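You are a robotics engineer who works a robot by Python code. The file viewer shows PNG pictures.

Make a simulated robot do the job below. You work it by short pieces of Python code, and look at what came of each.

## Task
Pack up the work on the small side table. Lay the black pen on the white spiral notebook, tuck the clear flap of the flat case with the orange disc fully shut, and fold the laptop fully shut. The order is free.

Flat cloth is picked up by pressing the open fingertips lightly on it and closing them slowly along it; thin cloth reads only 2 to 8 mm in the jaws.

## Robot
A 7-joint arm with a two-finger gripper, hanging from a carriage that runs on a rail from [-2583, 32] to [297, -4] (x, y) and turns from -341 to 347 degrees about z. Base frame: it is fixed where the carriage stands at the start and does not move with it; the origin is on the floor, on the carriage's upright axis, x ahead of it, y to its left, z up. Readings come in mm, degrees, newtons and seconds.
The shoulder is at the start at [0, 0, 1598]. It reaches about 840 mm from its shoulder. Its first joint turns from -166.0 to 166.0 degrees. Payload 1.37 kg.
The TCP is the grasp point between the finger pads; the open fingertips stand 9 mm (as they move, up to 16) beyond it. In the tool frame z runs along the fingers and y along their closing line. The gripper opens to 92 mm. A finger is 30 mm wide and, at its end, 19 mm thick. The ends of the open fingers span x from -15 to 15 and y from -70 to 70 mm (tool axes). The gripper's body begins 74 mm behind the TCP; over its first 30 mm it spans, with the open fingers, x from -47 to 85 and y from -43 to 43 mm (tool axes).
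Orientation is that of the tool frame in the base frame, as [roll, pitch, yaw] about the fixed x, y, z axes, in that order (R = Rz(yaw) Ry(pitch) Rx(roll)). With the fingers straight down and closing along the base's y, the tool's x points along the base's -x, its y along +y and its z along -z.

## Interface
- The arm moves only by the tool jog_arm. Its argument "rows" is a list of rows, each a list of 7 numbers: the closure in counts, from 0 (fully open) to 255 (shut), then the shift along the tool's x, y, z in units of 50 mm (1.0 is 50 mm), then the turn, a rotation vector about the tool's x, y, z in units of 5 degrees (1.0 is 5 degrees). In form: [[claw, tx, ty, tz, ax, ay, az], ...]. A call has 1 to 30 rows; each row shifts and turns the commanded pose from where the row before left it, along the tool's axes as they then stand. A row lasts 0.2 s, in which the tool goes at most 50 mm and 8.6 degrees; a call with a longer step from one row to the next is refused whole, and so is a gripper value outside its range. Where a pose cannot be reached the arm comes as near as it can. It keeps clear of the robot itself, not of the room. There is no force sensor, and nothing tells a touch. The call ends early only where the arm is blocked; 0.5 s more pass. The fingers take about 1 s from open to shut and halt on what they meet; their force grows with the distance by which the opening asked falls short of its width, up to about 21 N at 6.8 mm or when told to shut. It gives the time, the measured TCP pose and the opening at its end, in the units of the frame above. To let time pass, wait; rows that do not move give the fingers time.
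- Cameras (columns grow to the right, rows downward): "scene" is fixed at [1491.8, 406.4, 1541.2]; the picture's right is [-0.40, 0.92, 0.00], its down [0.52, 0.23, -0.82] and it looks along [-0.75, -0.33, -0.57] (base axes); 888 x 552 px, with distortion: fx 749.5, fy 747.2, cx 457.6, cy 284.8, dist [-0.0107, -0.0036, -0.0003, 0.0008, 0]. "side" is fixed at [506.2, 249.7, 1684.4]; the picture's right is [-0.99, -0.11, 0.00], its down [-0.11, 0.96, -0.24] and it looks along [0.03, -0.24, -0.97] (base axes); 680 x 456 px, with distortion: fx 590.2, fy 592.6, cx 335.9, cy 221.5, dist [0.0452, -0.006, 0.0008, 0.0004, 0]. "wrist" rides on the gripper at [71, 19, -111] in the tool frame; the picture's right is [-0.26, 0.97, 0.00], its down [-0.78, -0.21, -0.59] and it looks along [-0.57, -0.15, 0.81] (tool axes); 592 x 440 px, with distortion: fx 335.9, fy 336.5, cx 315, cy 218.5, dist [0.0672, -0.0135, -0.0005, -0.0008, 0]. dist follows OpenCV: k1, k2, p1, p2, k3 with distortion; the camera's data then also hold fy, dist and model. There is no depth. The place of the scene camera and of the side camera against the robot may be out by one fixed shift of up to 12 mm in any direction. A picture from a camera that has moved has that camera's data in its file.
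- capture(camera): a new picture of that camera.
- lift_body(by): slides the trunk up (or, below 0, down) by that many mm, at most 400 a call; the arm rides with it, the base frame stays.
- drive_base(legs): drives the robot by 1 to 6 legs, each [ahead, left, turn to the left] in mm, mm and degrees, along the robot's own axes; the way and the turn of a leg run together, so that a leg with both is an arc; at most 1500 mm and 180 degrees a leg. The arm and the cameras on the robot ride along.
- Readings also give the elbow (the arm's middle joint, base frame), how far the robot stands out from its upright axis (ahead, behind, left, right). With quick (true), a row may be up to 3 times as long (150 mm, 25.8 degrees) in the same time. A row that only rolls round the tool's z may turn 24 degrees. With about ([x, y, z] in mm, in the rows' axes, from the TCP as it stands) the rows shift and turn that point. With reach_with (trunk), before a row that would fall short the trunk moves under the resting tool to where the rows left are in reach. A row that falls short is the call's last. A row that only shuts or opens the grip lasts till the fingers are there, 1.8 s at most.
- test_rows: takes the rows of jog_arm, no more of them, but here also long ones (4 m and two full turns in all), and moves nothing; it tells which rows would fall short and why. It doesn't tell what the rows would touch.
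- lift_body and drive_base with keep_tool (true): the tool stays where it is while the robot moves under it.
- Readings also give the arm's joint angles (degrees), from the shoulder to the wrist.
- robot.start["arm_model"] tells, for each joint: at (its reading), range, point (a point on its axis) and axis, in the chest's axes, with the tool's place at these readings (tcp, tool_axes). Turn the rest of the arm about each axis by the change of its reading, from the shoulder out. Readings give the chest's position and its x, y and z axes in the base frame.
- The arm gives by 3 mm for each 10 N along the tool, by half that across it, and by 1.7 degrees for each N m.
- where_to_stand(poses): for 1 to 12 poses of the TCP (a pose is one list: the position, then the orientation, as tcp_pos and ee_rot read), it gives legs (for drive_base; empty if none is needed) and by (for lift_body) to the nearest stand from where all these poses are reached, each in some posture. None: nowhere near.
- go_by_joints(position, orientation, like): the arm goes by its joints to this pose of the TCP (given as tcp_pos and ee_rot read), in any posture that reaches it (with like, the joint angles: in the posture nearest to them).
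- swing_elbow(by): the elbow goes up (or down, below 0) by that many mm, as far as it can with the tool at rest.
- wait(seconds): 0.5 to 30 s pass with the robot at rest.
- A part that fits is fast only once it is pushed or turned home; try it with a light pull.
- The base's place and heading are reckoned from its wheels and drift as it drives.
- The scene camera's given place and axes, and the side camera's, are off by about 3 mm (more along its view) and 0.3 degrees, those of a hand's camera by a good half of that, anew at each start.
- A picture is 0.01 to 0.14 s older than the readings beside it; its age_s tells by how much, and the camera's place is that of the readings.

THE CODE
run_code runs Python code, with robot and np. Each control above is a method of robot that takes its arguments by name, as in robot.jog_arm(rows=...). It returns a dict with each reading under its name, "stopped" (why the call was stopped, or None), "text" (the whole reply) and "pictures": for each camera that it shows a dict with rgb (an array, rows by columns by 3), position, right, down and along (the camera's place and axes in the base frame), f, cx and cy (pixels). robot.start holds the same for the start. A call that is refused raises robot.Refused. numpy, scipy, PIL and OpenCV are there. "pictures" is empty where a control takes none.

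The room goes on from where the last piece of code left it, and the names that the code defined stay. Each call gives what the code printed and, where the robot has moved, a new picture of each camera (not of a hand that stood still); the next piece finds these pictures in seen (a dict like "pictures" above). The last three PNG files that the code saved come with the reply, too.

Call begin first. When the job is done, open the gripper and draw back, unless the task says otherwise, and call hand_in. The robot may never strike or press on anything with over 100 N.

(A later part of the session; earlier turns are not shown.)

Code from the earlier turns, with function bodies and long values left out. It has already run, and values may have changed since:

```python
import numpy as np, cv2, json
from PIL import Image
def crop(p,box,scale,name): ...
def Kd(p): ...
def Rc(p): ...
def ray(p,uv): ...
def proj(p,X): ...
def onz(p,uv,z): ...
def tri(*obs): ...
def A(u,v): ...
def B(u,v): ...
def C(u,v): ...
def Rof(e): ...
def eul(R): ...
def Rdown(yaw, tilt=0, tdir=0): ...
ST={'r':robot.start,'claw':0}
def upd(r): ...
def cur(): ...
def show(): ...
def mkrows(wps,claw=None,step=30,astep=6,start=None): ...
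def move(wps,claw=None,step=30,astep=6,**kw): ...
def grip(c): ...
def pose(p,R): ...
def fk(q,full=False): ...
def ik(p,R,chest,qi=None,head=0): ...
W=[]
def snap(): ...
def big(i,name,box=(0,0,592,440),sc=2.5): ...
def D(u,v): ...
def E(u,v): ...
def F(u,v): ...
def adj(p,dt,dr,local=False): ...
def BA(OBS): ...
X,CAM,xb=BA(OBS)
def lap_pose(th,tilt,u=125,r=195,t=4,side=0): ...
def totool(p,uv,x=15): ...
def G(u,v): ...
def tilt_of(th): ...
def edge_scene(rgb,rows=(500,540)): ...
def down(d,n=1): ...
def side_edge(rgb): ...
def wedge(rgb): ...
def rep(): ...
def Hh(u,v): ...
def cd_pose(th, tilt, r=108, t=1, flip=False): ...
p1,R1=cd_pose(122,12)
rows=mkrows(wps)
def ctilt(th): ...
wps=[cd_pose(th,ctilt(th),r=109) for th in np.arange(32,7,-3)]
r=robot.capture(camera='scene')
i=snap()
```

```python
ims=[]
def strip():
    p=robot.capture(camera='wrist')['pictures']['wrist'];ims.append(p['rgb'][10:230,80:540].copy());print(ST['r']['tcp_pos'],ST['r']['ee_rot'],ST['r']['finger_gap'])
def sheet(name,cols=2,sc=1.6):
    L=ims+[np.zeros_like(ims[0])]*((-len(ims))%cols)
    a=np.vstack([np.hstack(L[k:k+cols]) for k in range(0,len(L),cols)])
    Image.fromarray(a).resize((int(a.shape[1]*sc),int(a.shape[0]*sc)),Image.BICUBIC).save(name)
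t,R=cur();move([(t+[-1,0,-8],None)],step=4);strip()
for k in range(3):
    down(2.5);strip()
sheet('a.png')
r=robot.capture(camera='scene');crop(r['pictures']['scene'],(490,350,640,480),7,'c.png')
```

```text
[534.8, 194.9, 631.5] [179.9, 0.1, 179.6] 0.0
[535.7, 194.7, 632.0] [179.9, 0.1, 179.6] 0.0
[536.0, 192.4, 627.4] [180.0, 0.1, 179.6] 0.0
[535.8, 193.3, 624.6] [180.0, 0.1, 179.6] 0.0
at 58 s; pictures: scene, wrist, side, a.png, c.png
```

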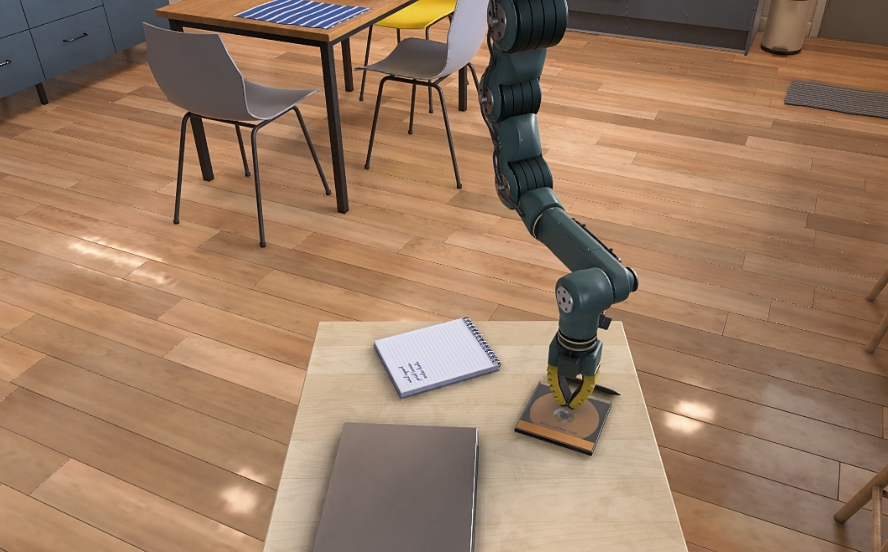

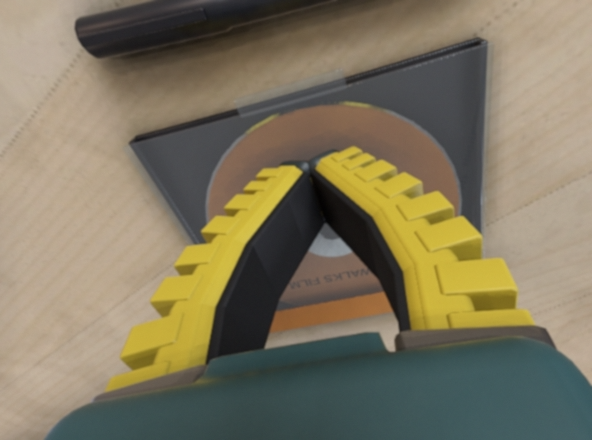

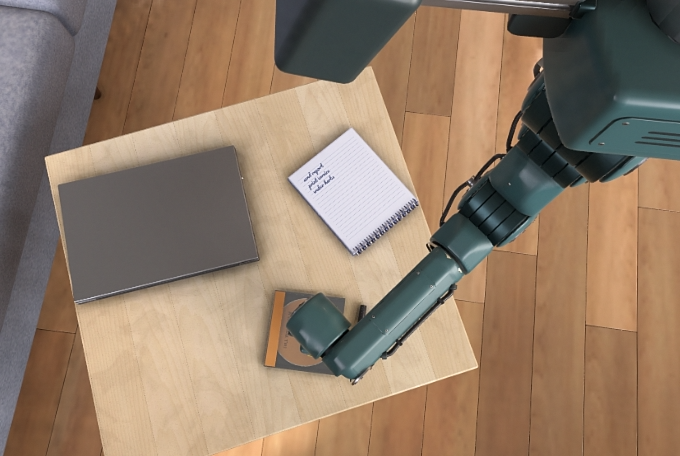

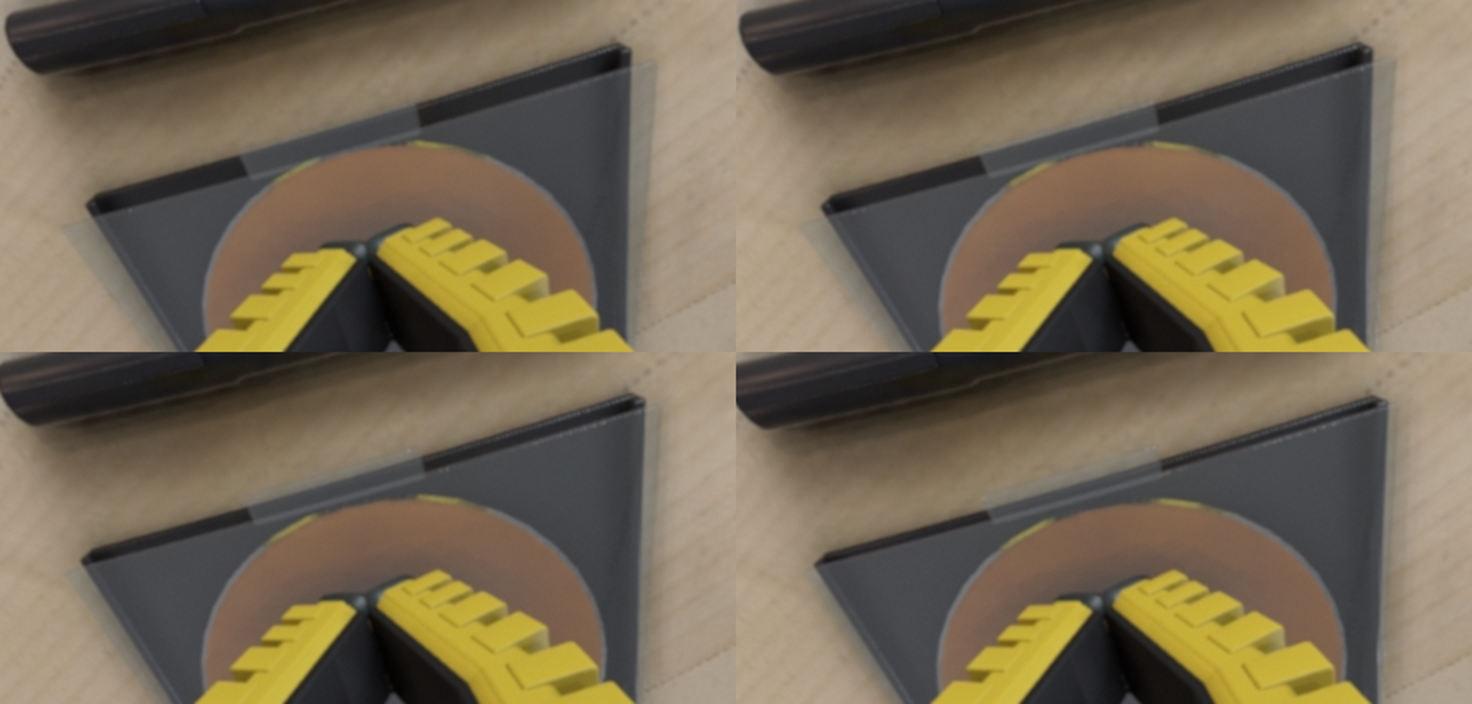

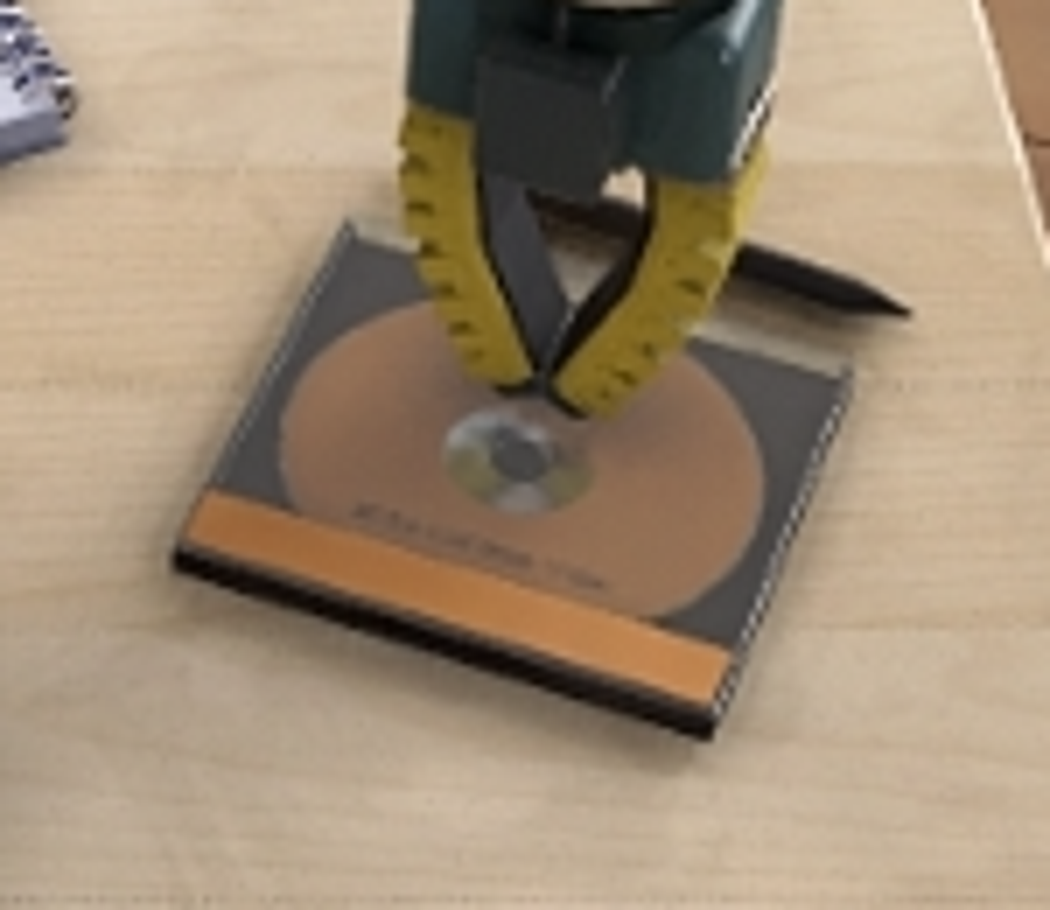

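```python
ims=[]
for k in range(4):
    down(1.5);strip()
sheet('a.png')
r=robot.capture(camera='scene');crop(r['pictures']['scene'],(490,350,640,480),7,'c.png')
```

```text
[535.0, 193.1, 622.5] [180.0, 0.1, 179.6] 0.0
[535.0, 193.2, 622.4] [179.9, 0.1, 179.6] 0.0
[537.3, 193.0, 624.4] [179.9, 0.2, 179.6] 0.0
[537.6, 193.4, 624.1] [179.9, 0.2, 179.6] 0.0
at 60 s; pictures: scene, wrist, side, a.png, c.png
```

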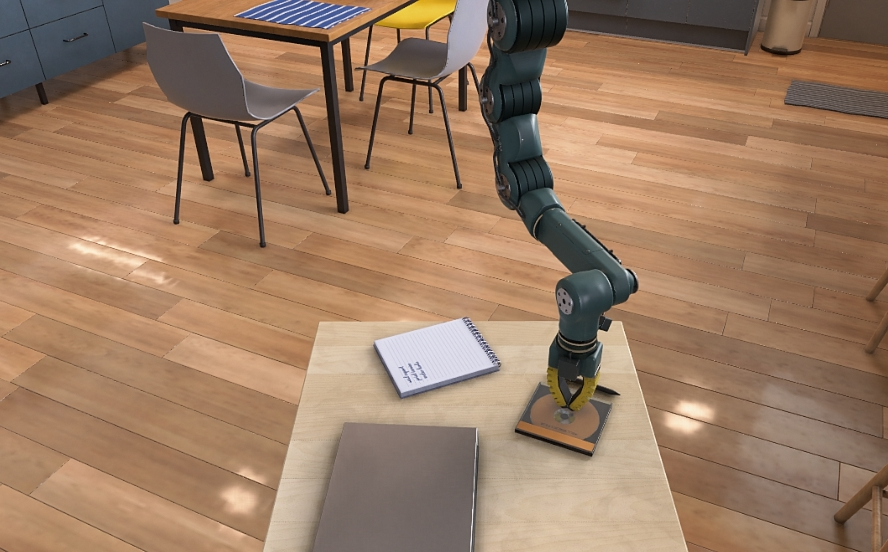

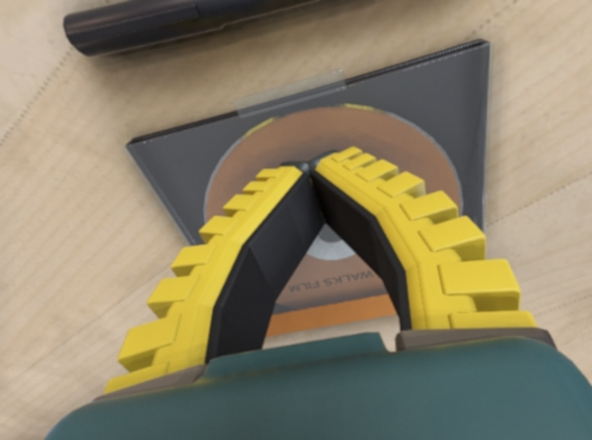

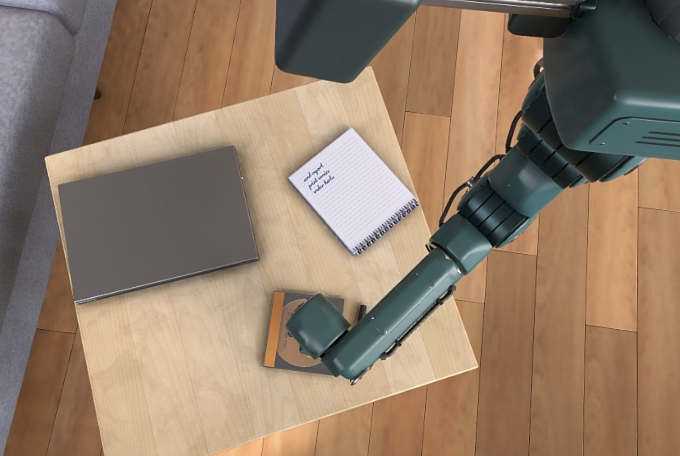

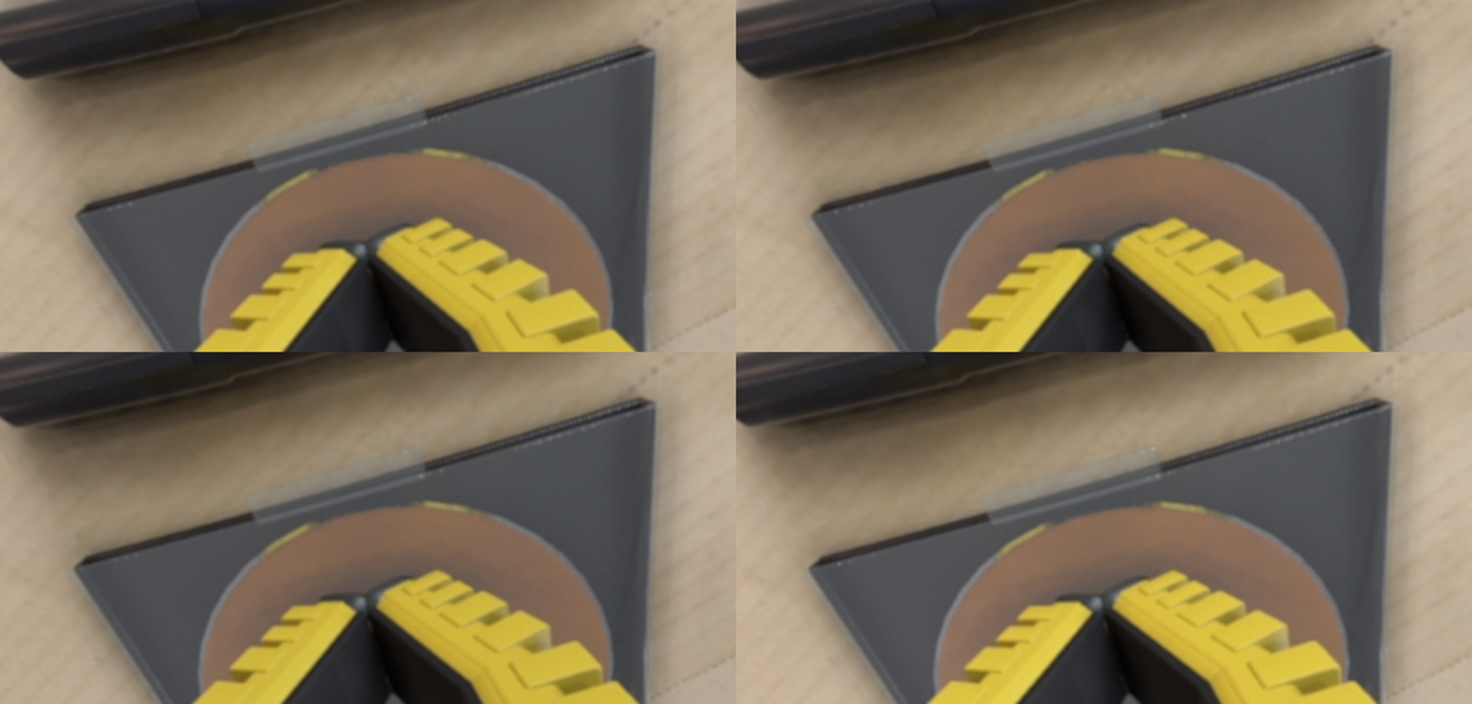

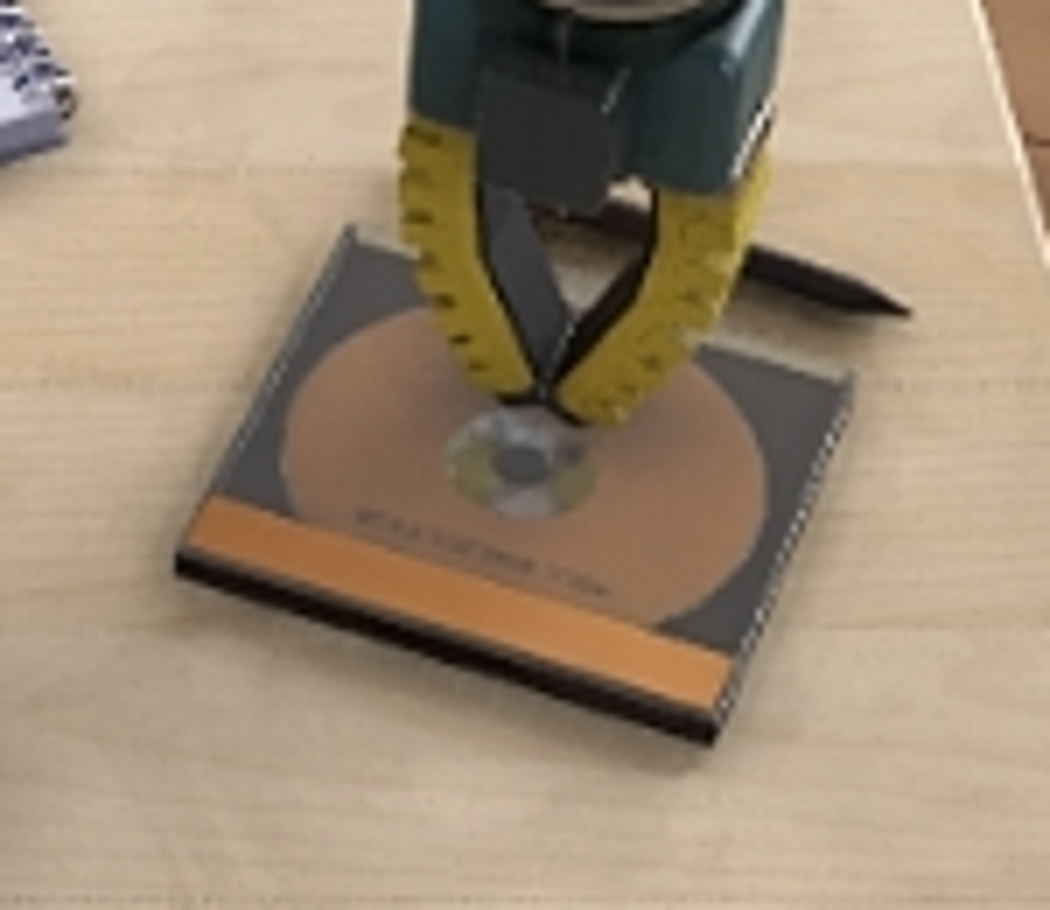

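```python
ims=[]
strip();down(-6,2);strip();down(-5,1);strip();upd(robot.wait(seconds=1.5));down(-10,1);strip()
sheet('a.png')
i=snap();big(i,'b.png',(80,10,540,230),3)
r=robot.capture(camera='scene');crop(r['pictures']['scene'],(490,350,640,480),7,'c.png')
```

```text
[537.6, 193.4, 624.1] [179.9, 0.2, 179.6] 0.0
[536.7, 194.2, 624.1] [180.0, 0.1, 179.6] 0.0
[536.4, 193.5, 629.4] [179.9, 0.2, 179.6] 0.0
[536.6, 192.8, 639.7] [179.9, 0.2, 179.6] 0.0
at 63 s; pictures: scene, wrist, side, a.png, b.png, c.png
```

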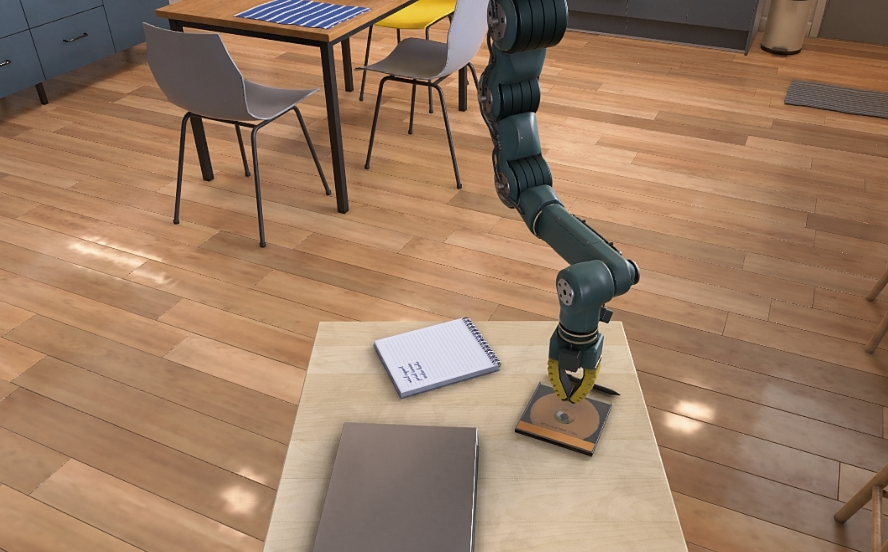

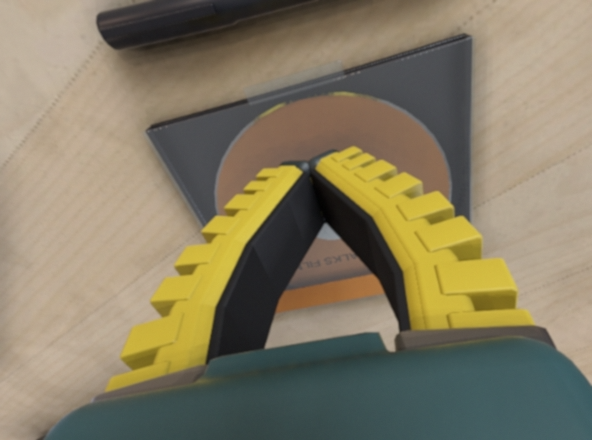

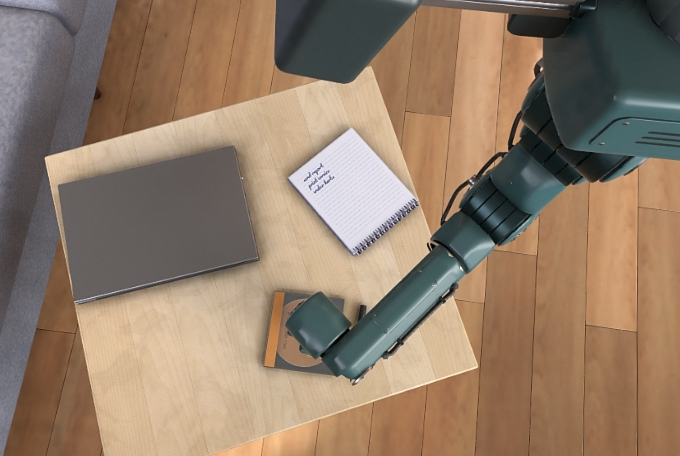

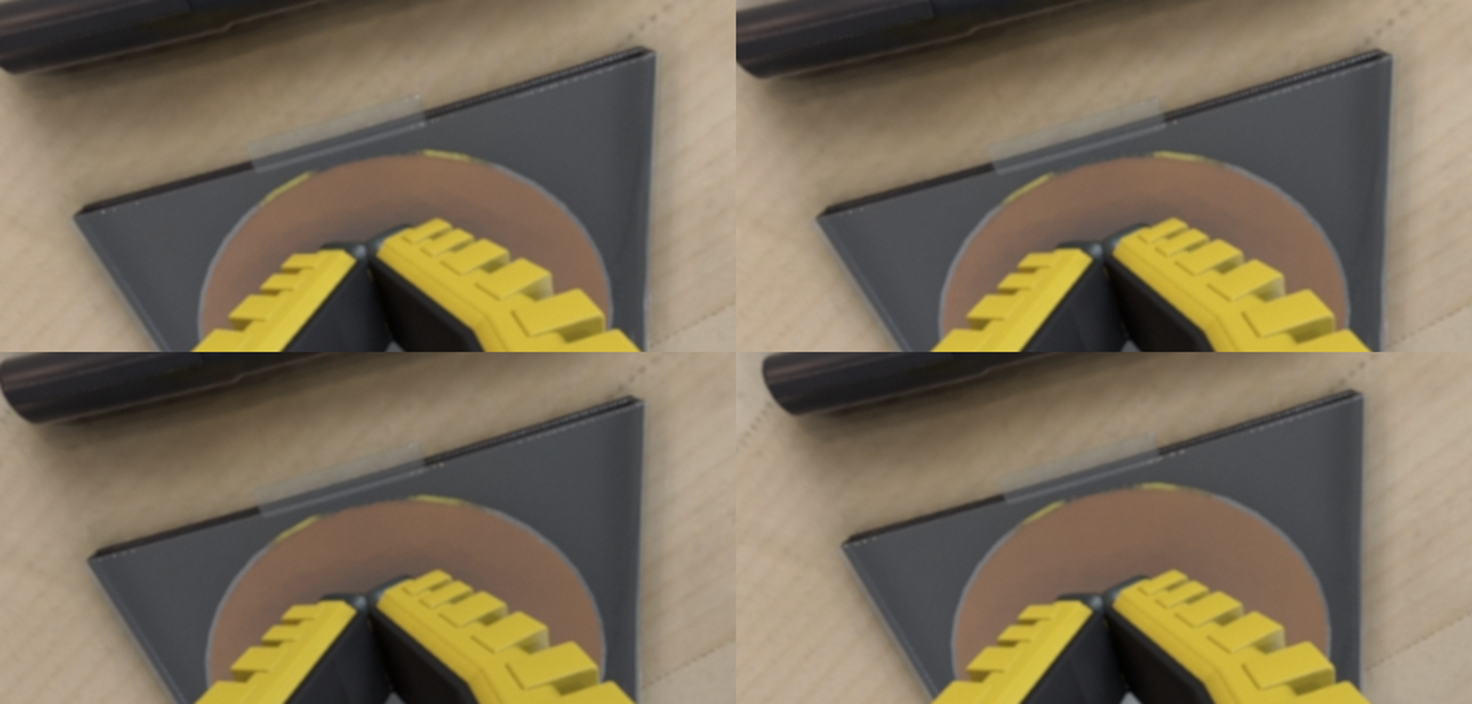

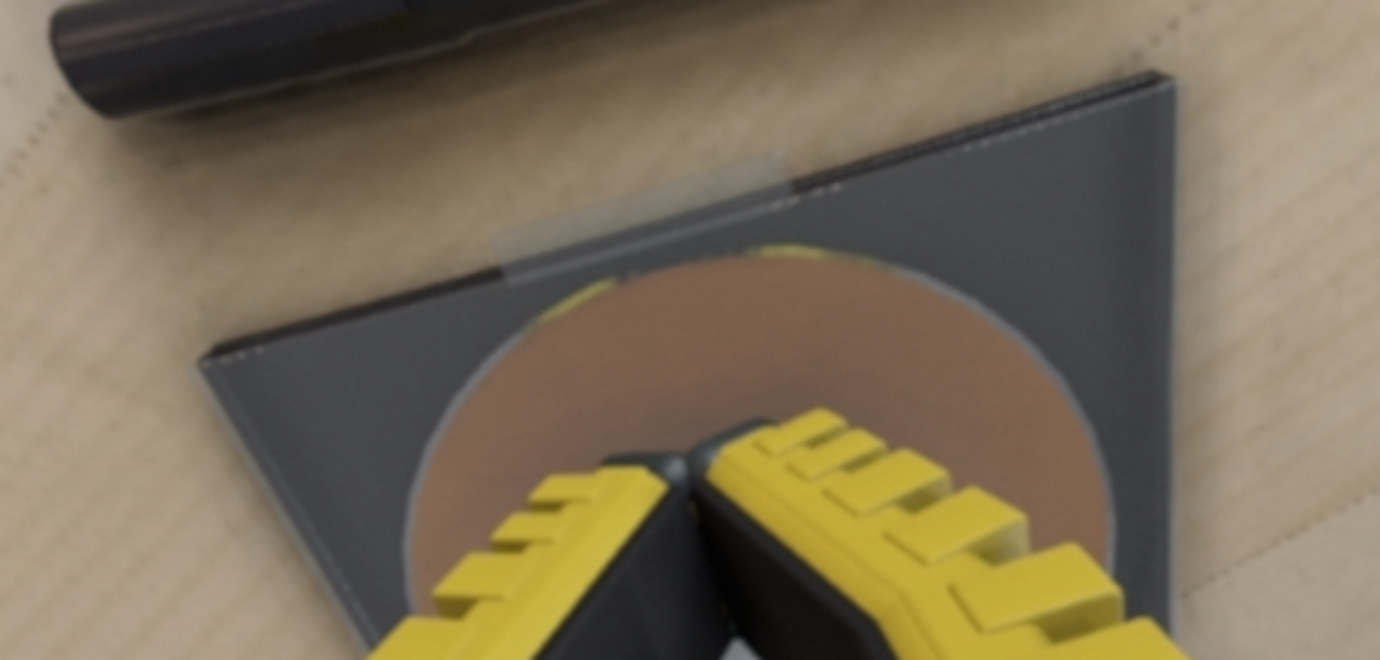

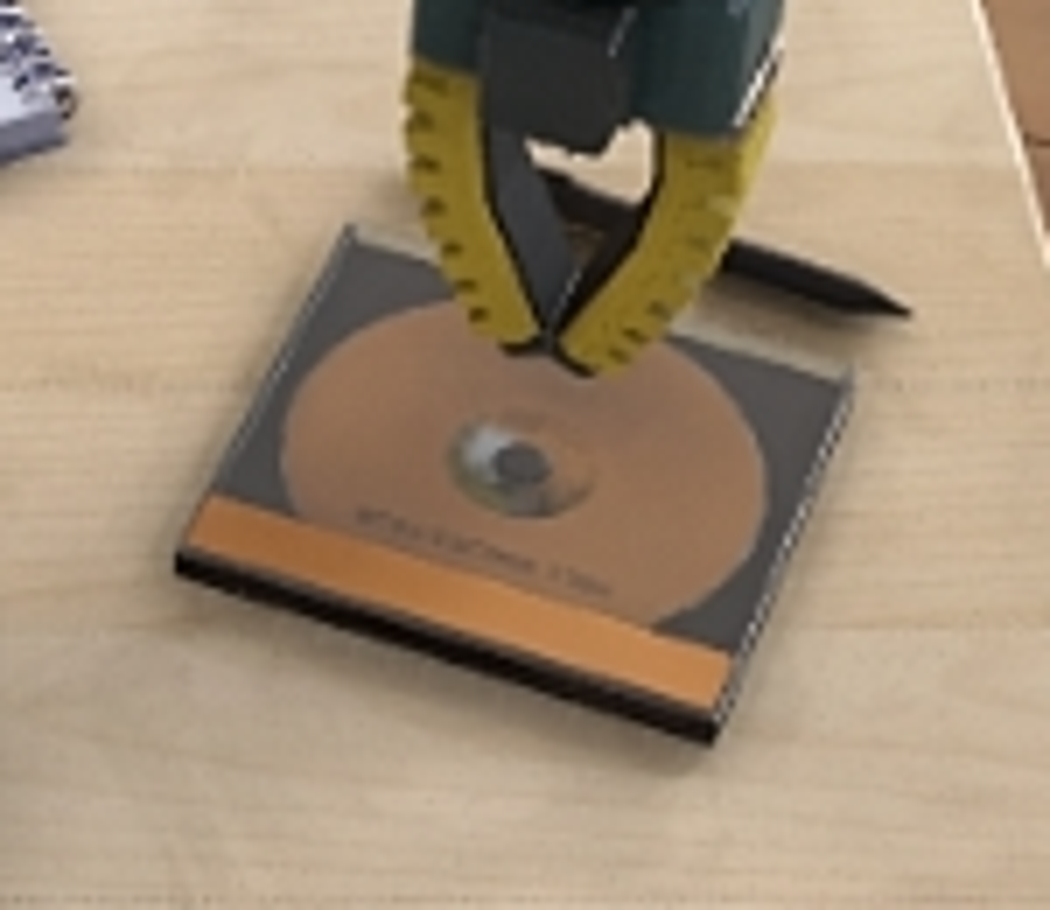

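```python
iA=len(W)-1
t,R=cur()
move([(t+[0,0,40],None),((467,160,690),Rdown(86))]);grip(195);show();iB=snap();big(iB,'a.png')
move([((467,215,670),Rdown(86))]);show();iC=snap();big(iC,'b.png')
```

```text
{'t': 67.8, 'tcp_pos': [466.1, 161.2, 688.6], 'ee_rot': [-179.9, 0.0, -93.8], 'finger_gap': 23.8, 'joint angles': [-58.2, -37.0, 35.8, 97.9, -0.2, -96.6, -27.8], 'elbow': [261.9, -58.7, 911.1], 'trunk travel left (down, up)': [-233.0, 427.0], 'robot x, y, heading': [294.1, -6.3, 0.3]}
{'t': 68.7, 'tcp_pos': [467.9, 216.1, 672.8], 'ee_rot': [-179.8, -0.3, -94.3], 'finger_gap': 23.3, 'joint angles': [-64.0, -27.2, 34.1, 87.9, -0.3, -95.0, -21.3], 'elbow': [284.9, -18.0, 906.2], 'trunk travel left (down, up)': [-233.0, 427.0], 'robot x, y, heading': [294.1, -6.4, 0.3]}
at 69 s; pictures: scene, wrist, side, a.png, b.png
```

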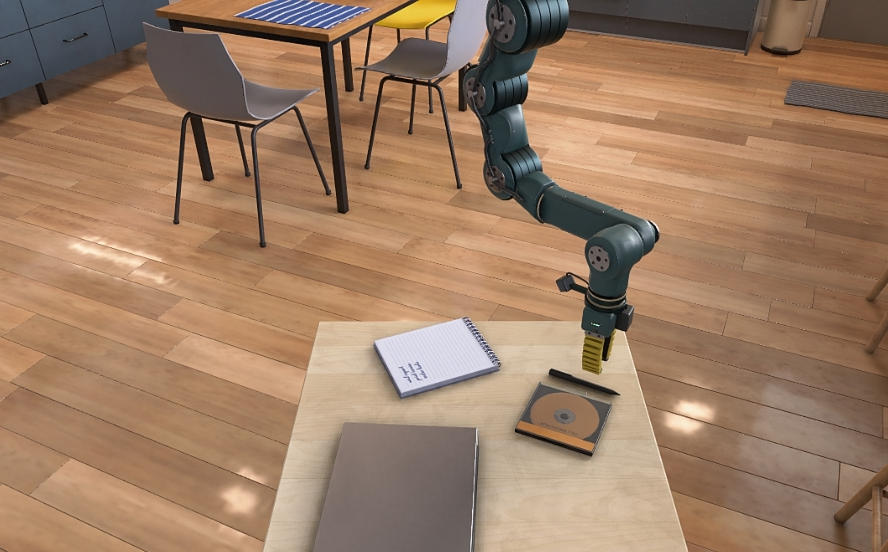

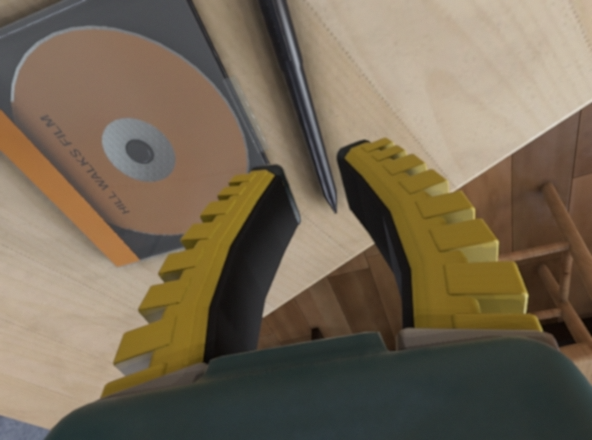

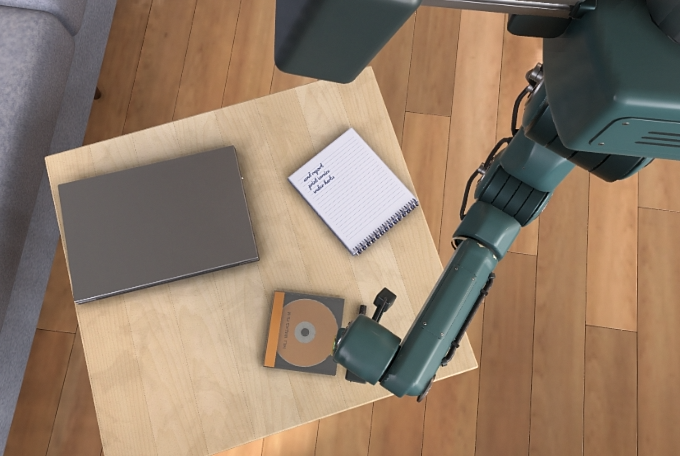

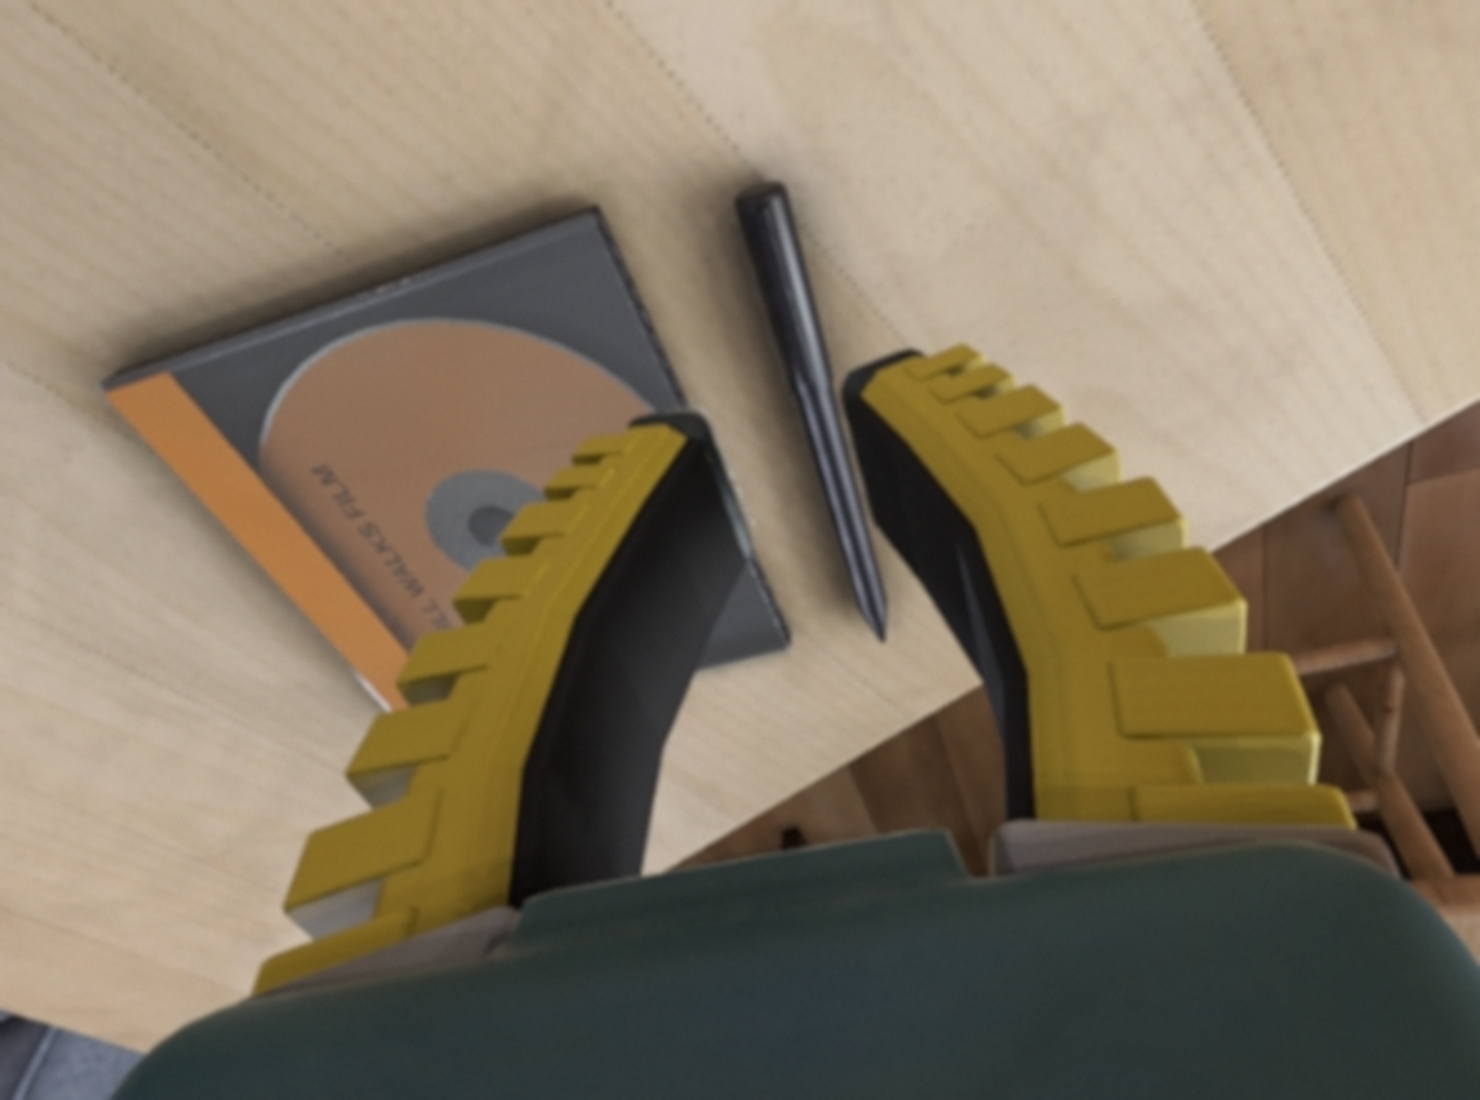

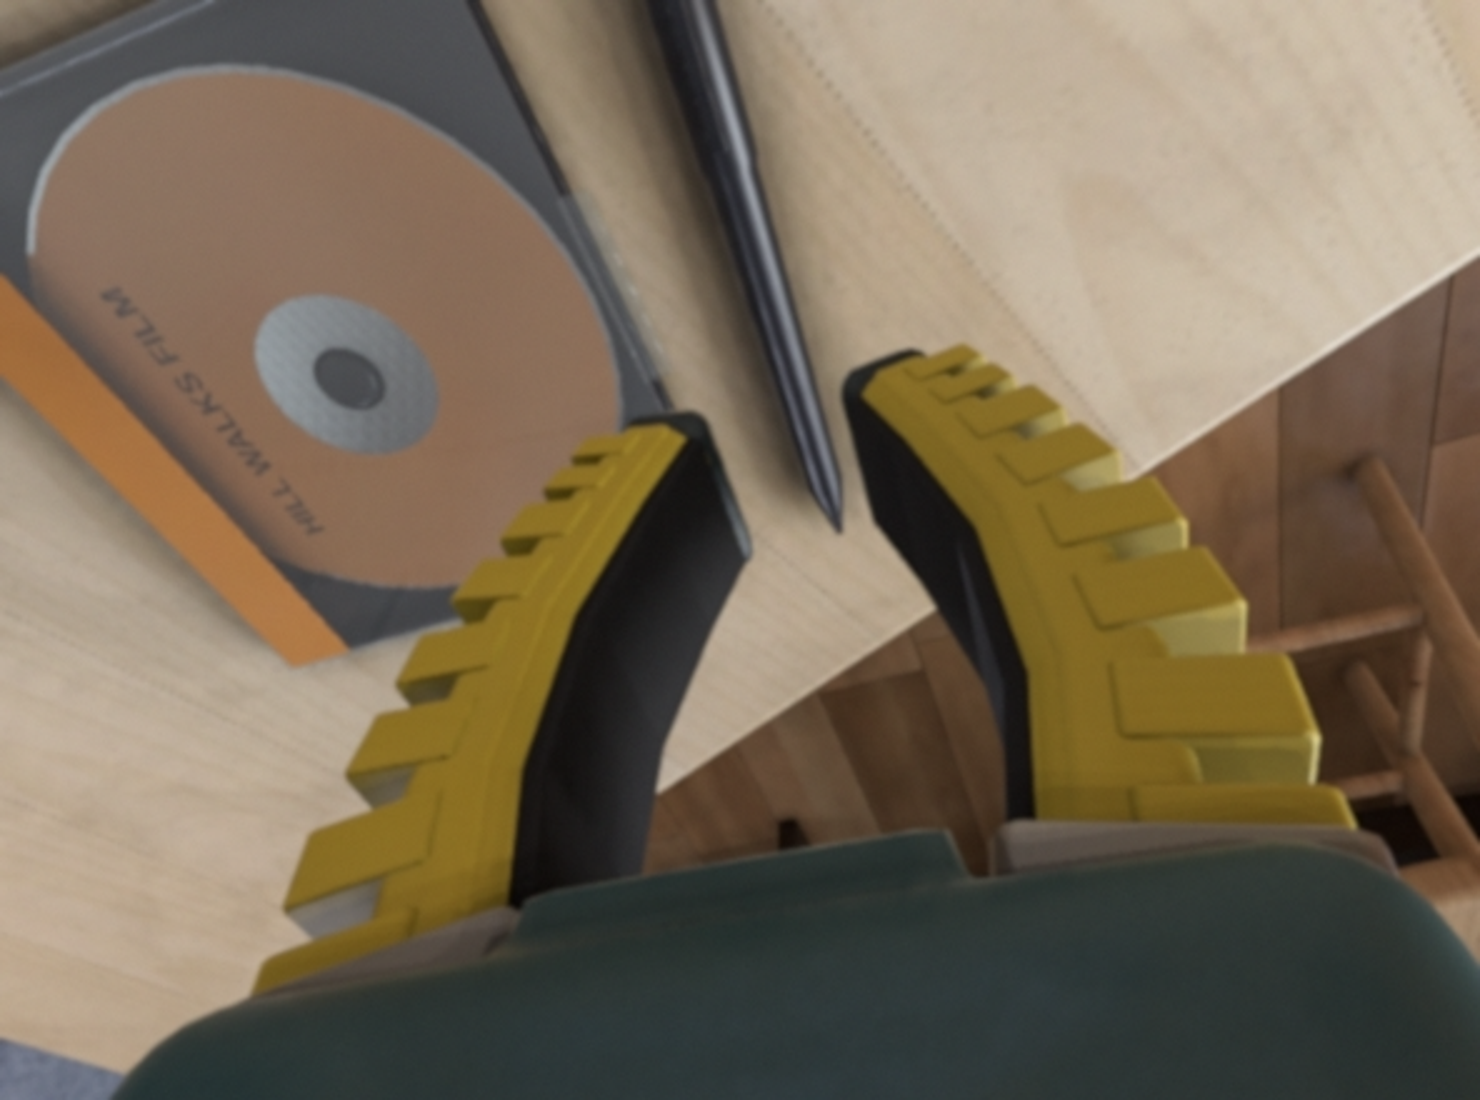

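```python
for nm,uv,z in [('end',(760,190),606.5),('tip',(884,643),606),('L end',(736,205),606.5),('R end',(786,190),606.5),('L capend',(791,388),606.5),('R capend',(830,382),606.5),('L body',(852,585),606),('R body',(882,578),606),('case c1',(598,208),605),('case c2',(791,643),605)]:
    print('B',nm,onz(W[iB],D(*uv),z))
for nm,uv,z in [('tip',(841,534),606),('L cap',(650,5),606.5),('R cap',(712,2),606.5),('L capend',(706,172),606.5),('R capend',(756,160),606.5),('L body',(745,290),606),('R body',(787,285),606),('case',(568,192),603),('tab1',(584,192),610),('tab2',(672,372),610)]:
    print('C',nm,onz(W[iC],D(*uv),z))
for uv in [(492,232),(782,150),(198,365),(1176,80)]: print('A',onz(W[iA],(80+uv[0]/3-.5,10+uv[1]/3-.5),610))
print(tri((W[iB],D(884,643)),(W[iC],D(841,534)),(CAM[2],D(907,234))))
for uv in [(635,420),(695,412),(710,435),(843,390),(858,370),(918,349),(965,343)]: print(totool(W[iC],D(*uv),14.5))
```

```text
B end [463.4 133.3 606.5]
B tip [472.7 269.6 606. ]
B L end [469.4 134.4 606.5]
B R end [458.2 135.1 606.5]
B L capend [472.  178.8 606.5]
B R capend [462.4 180.4 606.5]
B L body [475.5 244.3 606. ]
B R body [466.5 244.7 606. ]
B case c1 [498.5 125.7 605. ]
B case c2 [500.3 261.2 605. ]
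C tip [472.9 269.5 606. ]
C L cap [470.5 150.9 606.5]
C R cap [460.2 154.1 606.5]
C L capend [471.8 178.5 606.5]
C R capend [461.9 179.7 606.5]
C L body [473.2 202.4 606. ]
C R body [464.4 204.4 606. ]
C case [500.  173.4 603. ]
C tab1 [494.9 173.4 610. ]
C tab2 [494.3 212.7 610. ]
A [492.9 175.4 610. ]
A [493.6 214.5 610. ]
A [499.  128.4 610. ]
A [499.6 261.7 610. ]
(array([473.2, 269.5, 606.3]), [0.6, 0.3, 0.9])
[ 14.5 -22.   13.4]
[ 14.5 -11.4  10.9]
[14.5 -8.2  1.7]
[14.5 12.5  5.6]
[14.5 15.2 11.1]
[14.5 24.8 13.1]
[14.5 31.7 10.9]
at 69 s; pictures: none, as the robot has not moved
```

```python
grip(204)
move([((464,156,660),Rdown(86.1)),((464,156,632),Rdown(86.1))],step=15);show();iD=snap();big(iD,'a.png',(150,0,450,280),4)
r=robot.capture(camera='scene');crop(r['pictures']['scene'],(510,320,640,430),8,'c.png')
```

```text
{'t': 71.1, 'tcp_pos': [463.3, 155.3, 628.7], 'ee_rot': [179.9, 0.2, -93.8], 'finger_gap': 20.1, 'joint angles': [-57.7, -34.1, 30.2, 89.9, 0.2, -85.9, -28.1], 'elbow': [261.0, -58.6, 905.2], 'trunk travel left (down, up)': [-233.0, 427.0], 'robot x, y, heading': [294.1, -6.3, 0.3]}
at 71 s; pictures: scene, wrist, side, a.png, c.png
```

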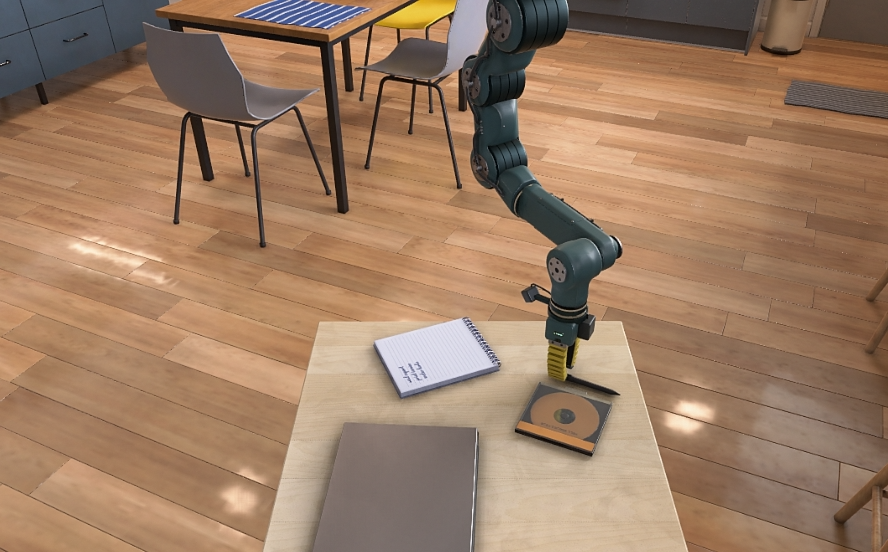

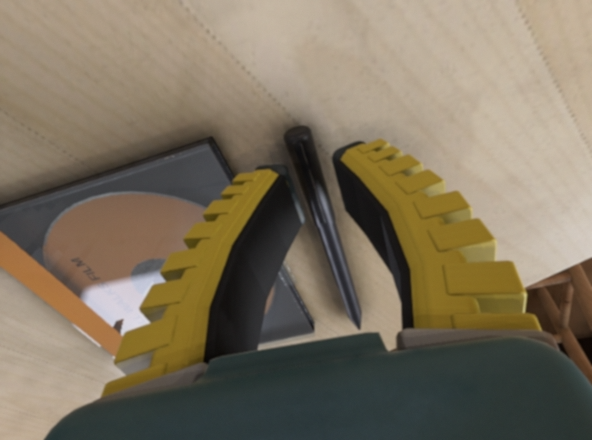

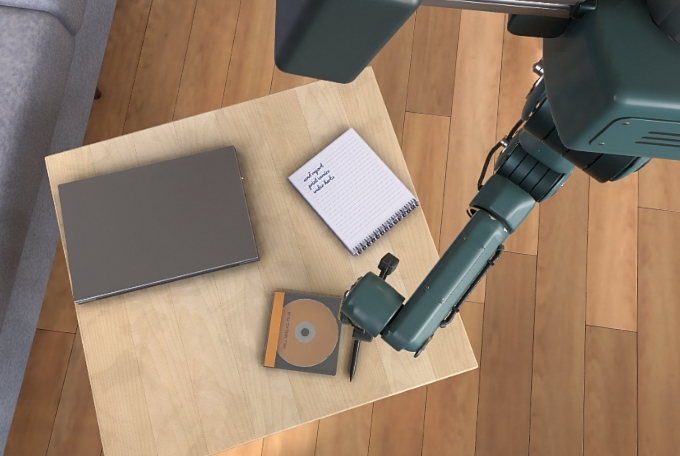

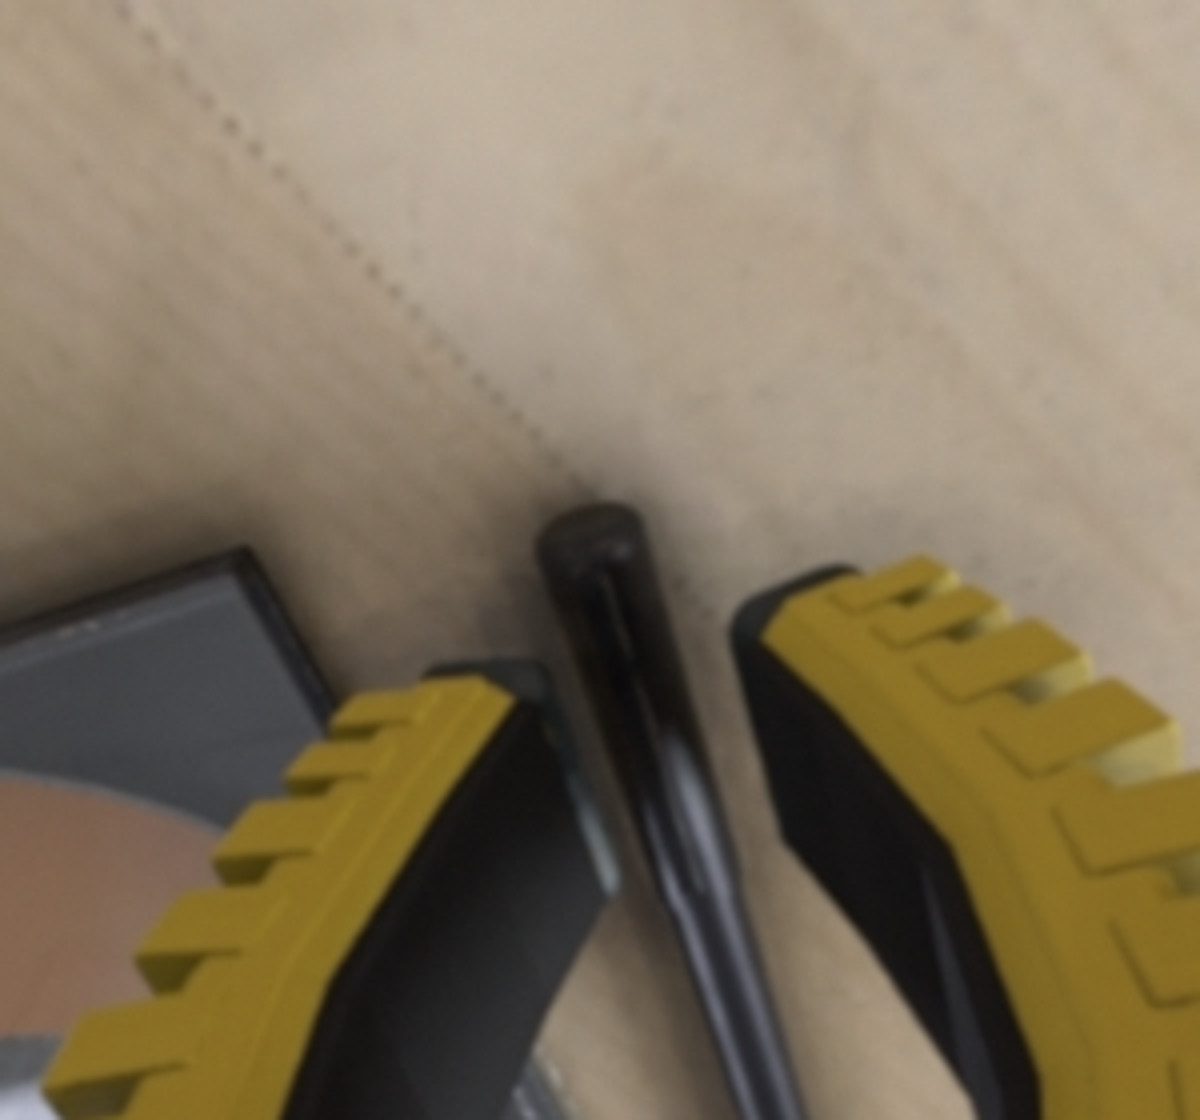

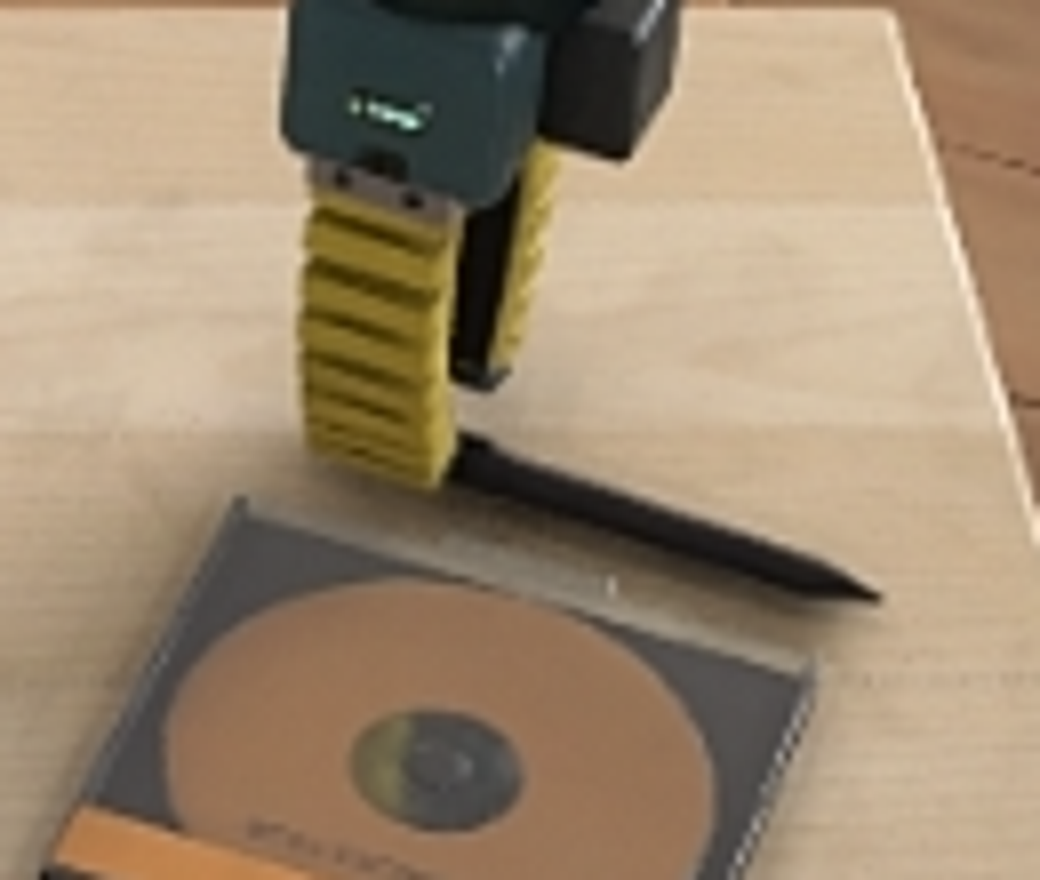

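```python
def Q(u,v): return (150+u/4-.5,v/4-.5)
t,R=cur()
for nm,uv,z in [('L',(537,550),606),('R',(645,530),606),('L',(662,895),606),('R',(738,870),606),('case',(247,547),603)]:
    Xw=onz(W[iD],Q(*uv),z);print(nm,Xw,R.T@(Xw-t))
for uv in [(552,690),(620,885),(730,635),(785,845)]:
    o,v=ray(W[iD],Q(*uv));o=R.T@(o-t);v=R.T@v;print(o+v*(9-o[2])/v[2])
```

```text
L [469.7 134.6 606. ] [20.3 -7.7 22.6]
R [458.3 136.2 606. ] [19.4  3.6 22.6]
L [472.1 181.2 606. ] [-26.4  -7.1  22.8]
R [462.  180.7 606. ] [-25.2   2.9  22.8]
case [499.1 125.6 603. ] [ 27.3 -37.7  25.5]
[11.2 -8.2  9. ]
[-13.8  -8.5   9. ]
[12.3 10.4  9. ]
[-13.4  10.3   9. ]
at 71 s; pictures: none, as the robot has not moved
```

```python
upd(robot.jog_arm(rows=[[204,0,-1.7/50,0,0,0,0]]))
ims=[]
def strip():
    p=robot.capture(camera='wrist')['pictures']['wrist'];ims.append(p['rgb'][90:260,190:420].copy());print(ST['r']['tcp_pos'],ST['r']['ee_rot'],ST['r']['finger_gap'])
down(8,2);strip();down(3);strip();down(1.5);strip();down(1.5);strip()
sheet('a.png',2,3)
r=robot.capture(camera='scene');crop(r['pictures']['scene'],(510,320,640,430),8,'c.png')
```

```text
[465.6, 154.9, 620.7] [179.9, 0.2, -93.8] 20.1
[466.1, 155.8, 617.5] [179.9, 0.2, -93.8] 20.1
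[466.0, 154.3, 616.6] [179.9, 0.2, -93.8] 20.1
[467.2, 155.7, 615.2] [179.9, 0.2, -93.8] 20.1
at 74 s; pictures: scene, wrist, side, a.png, c.png
```

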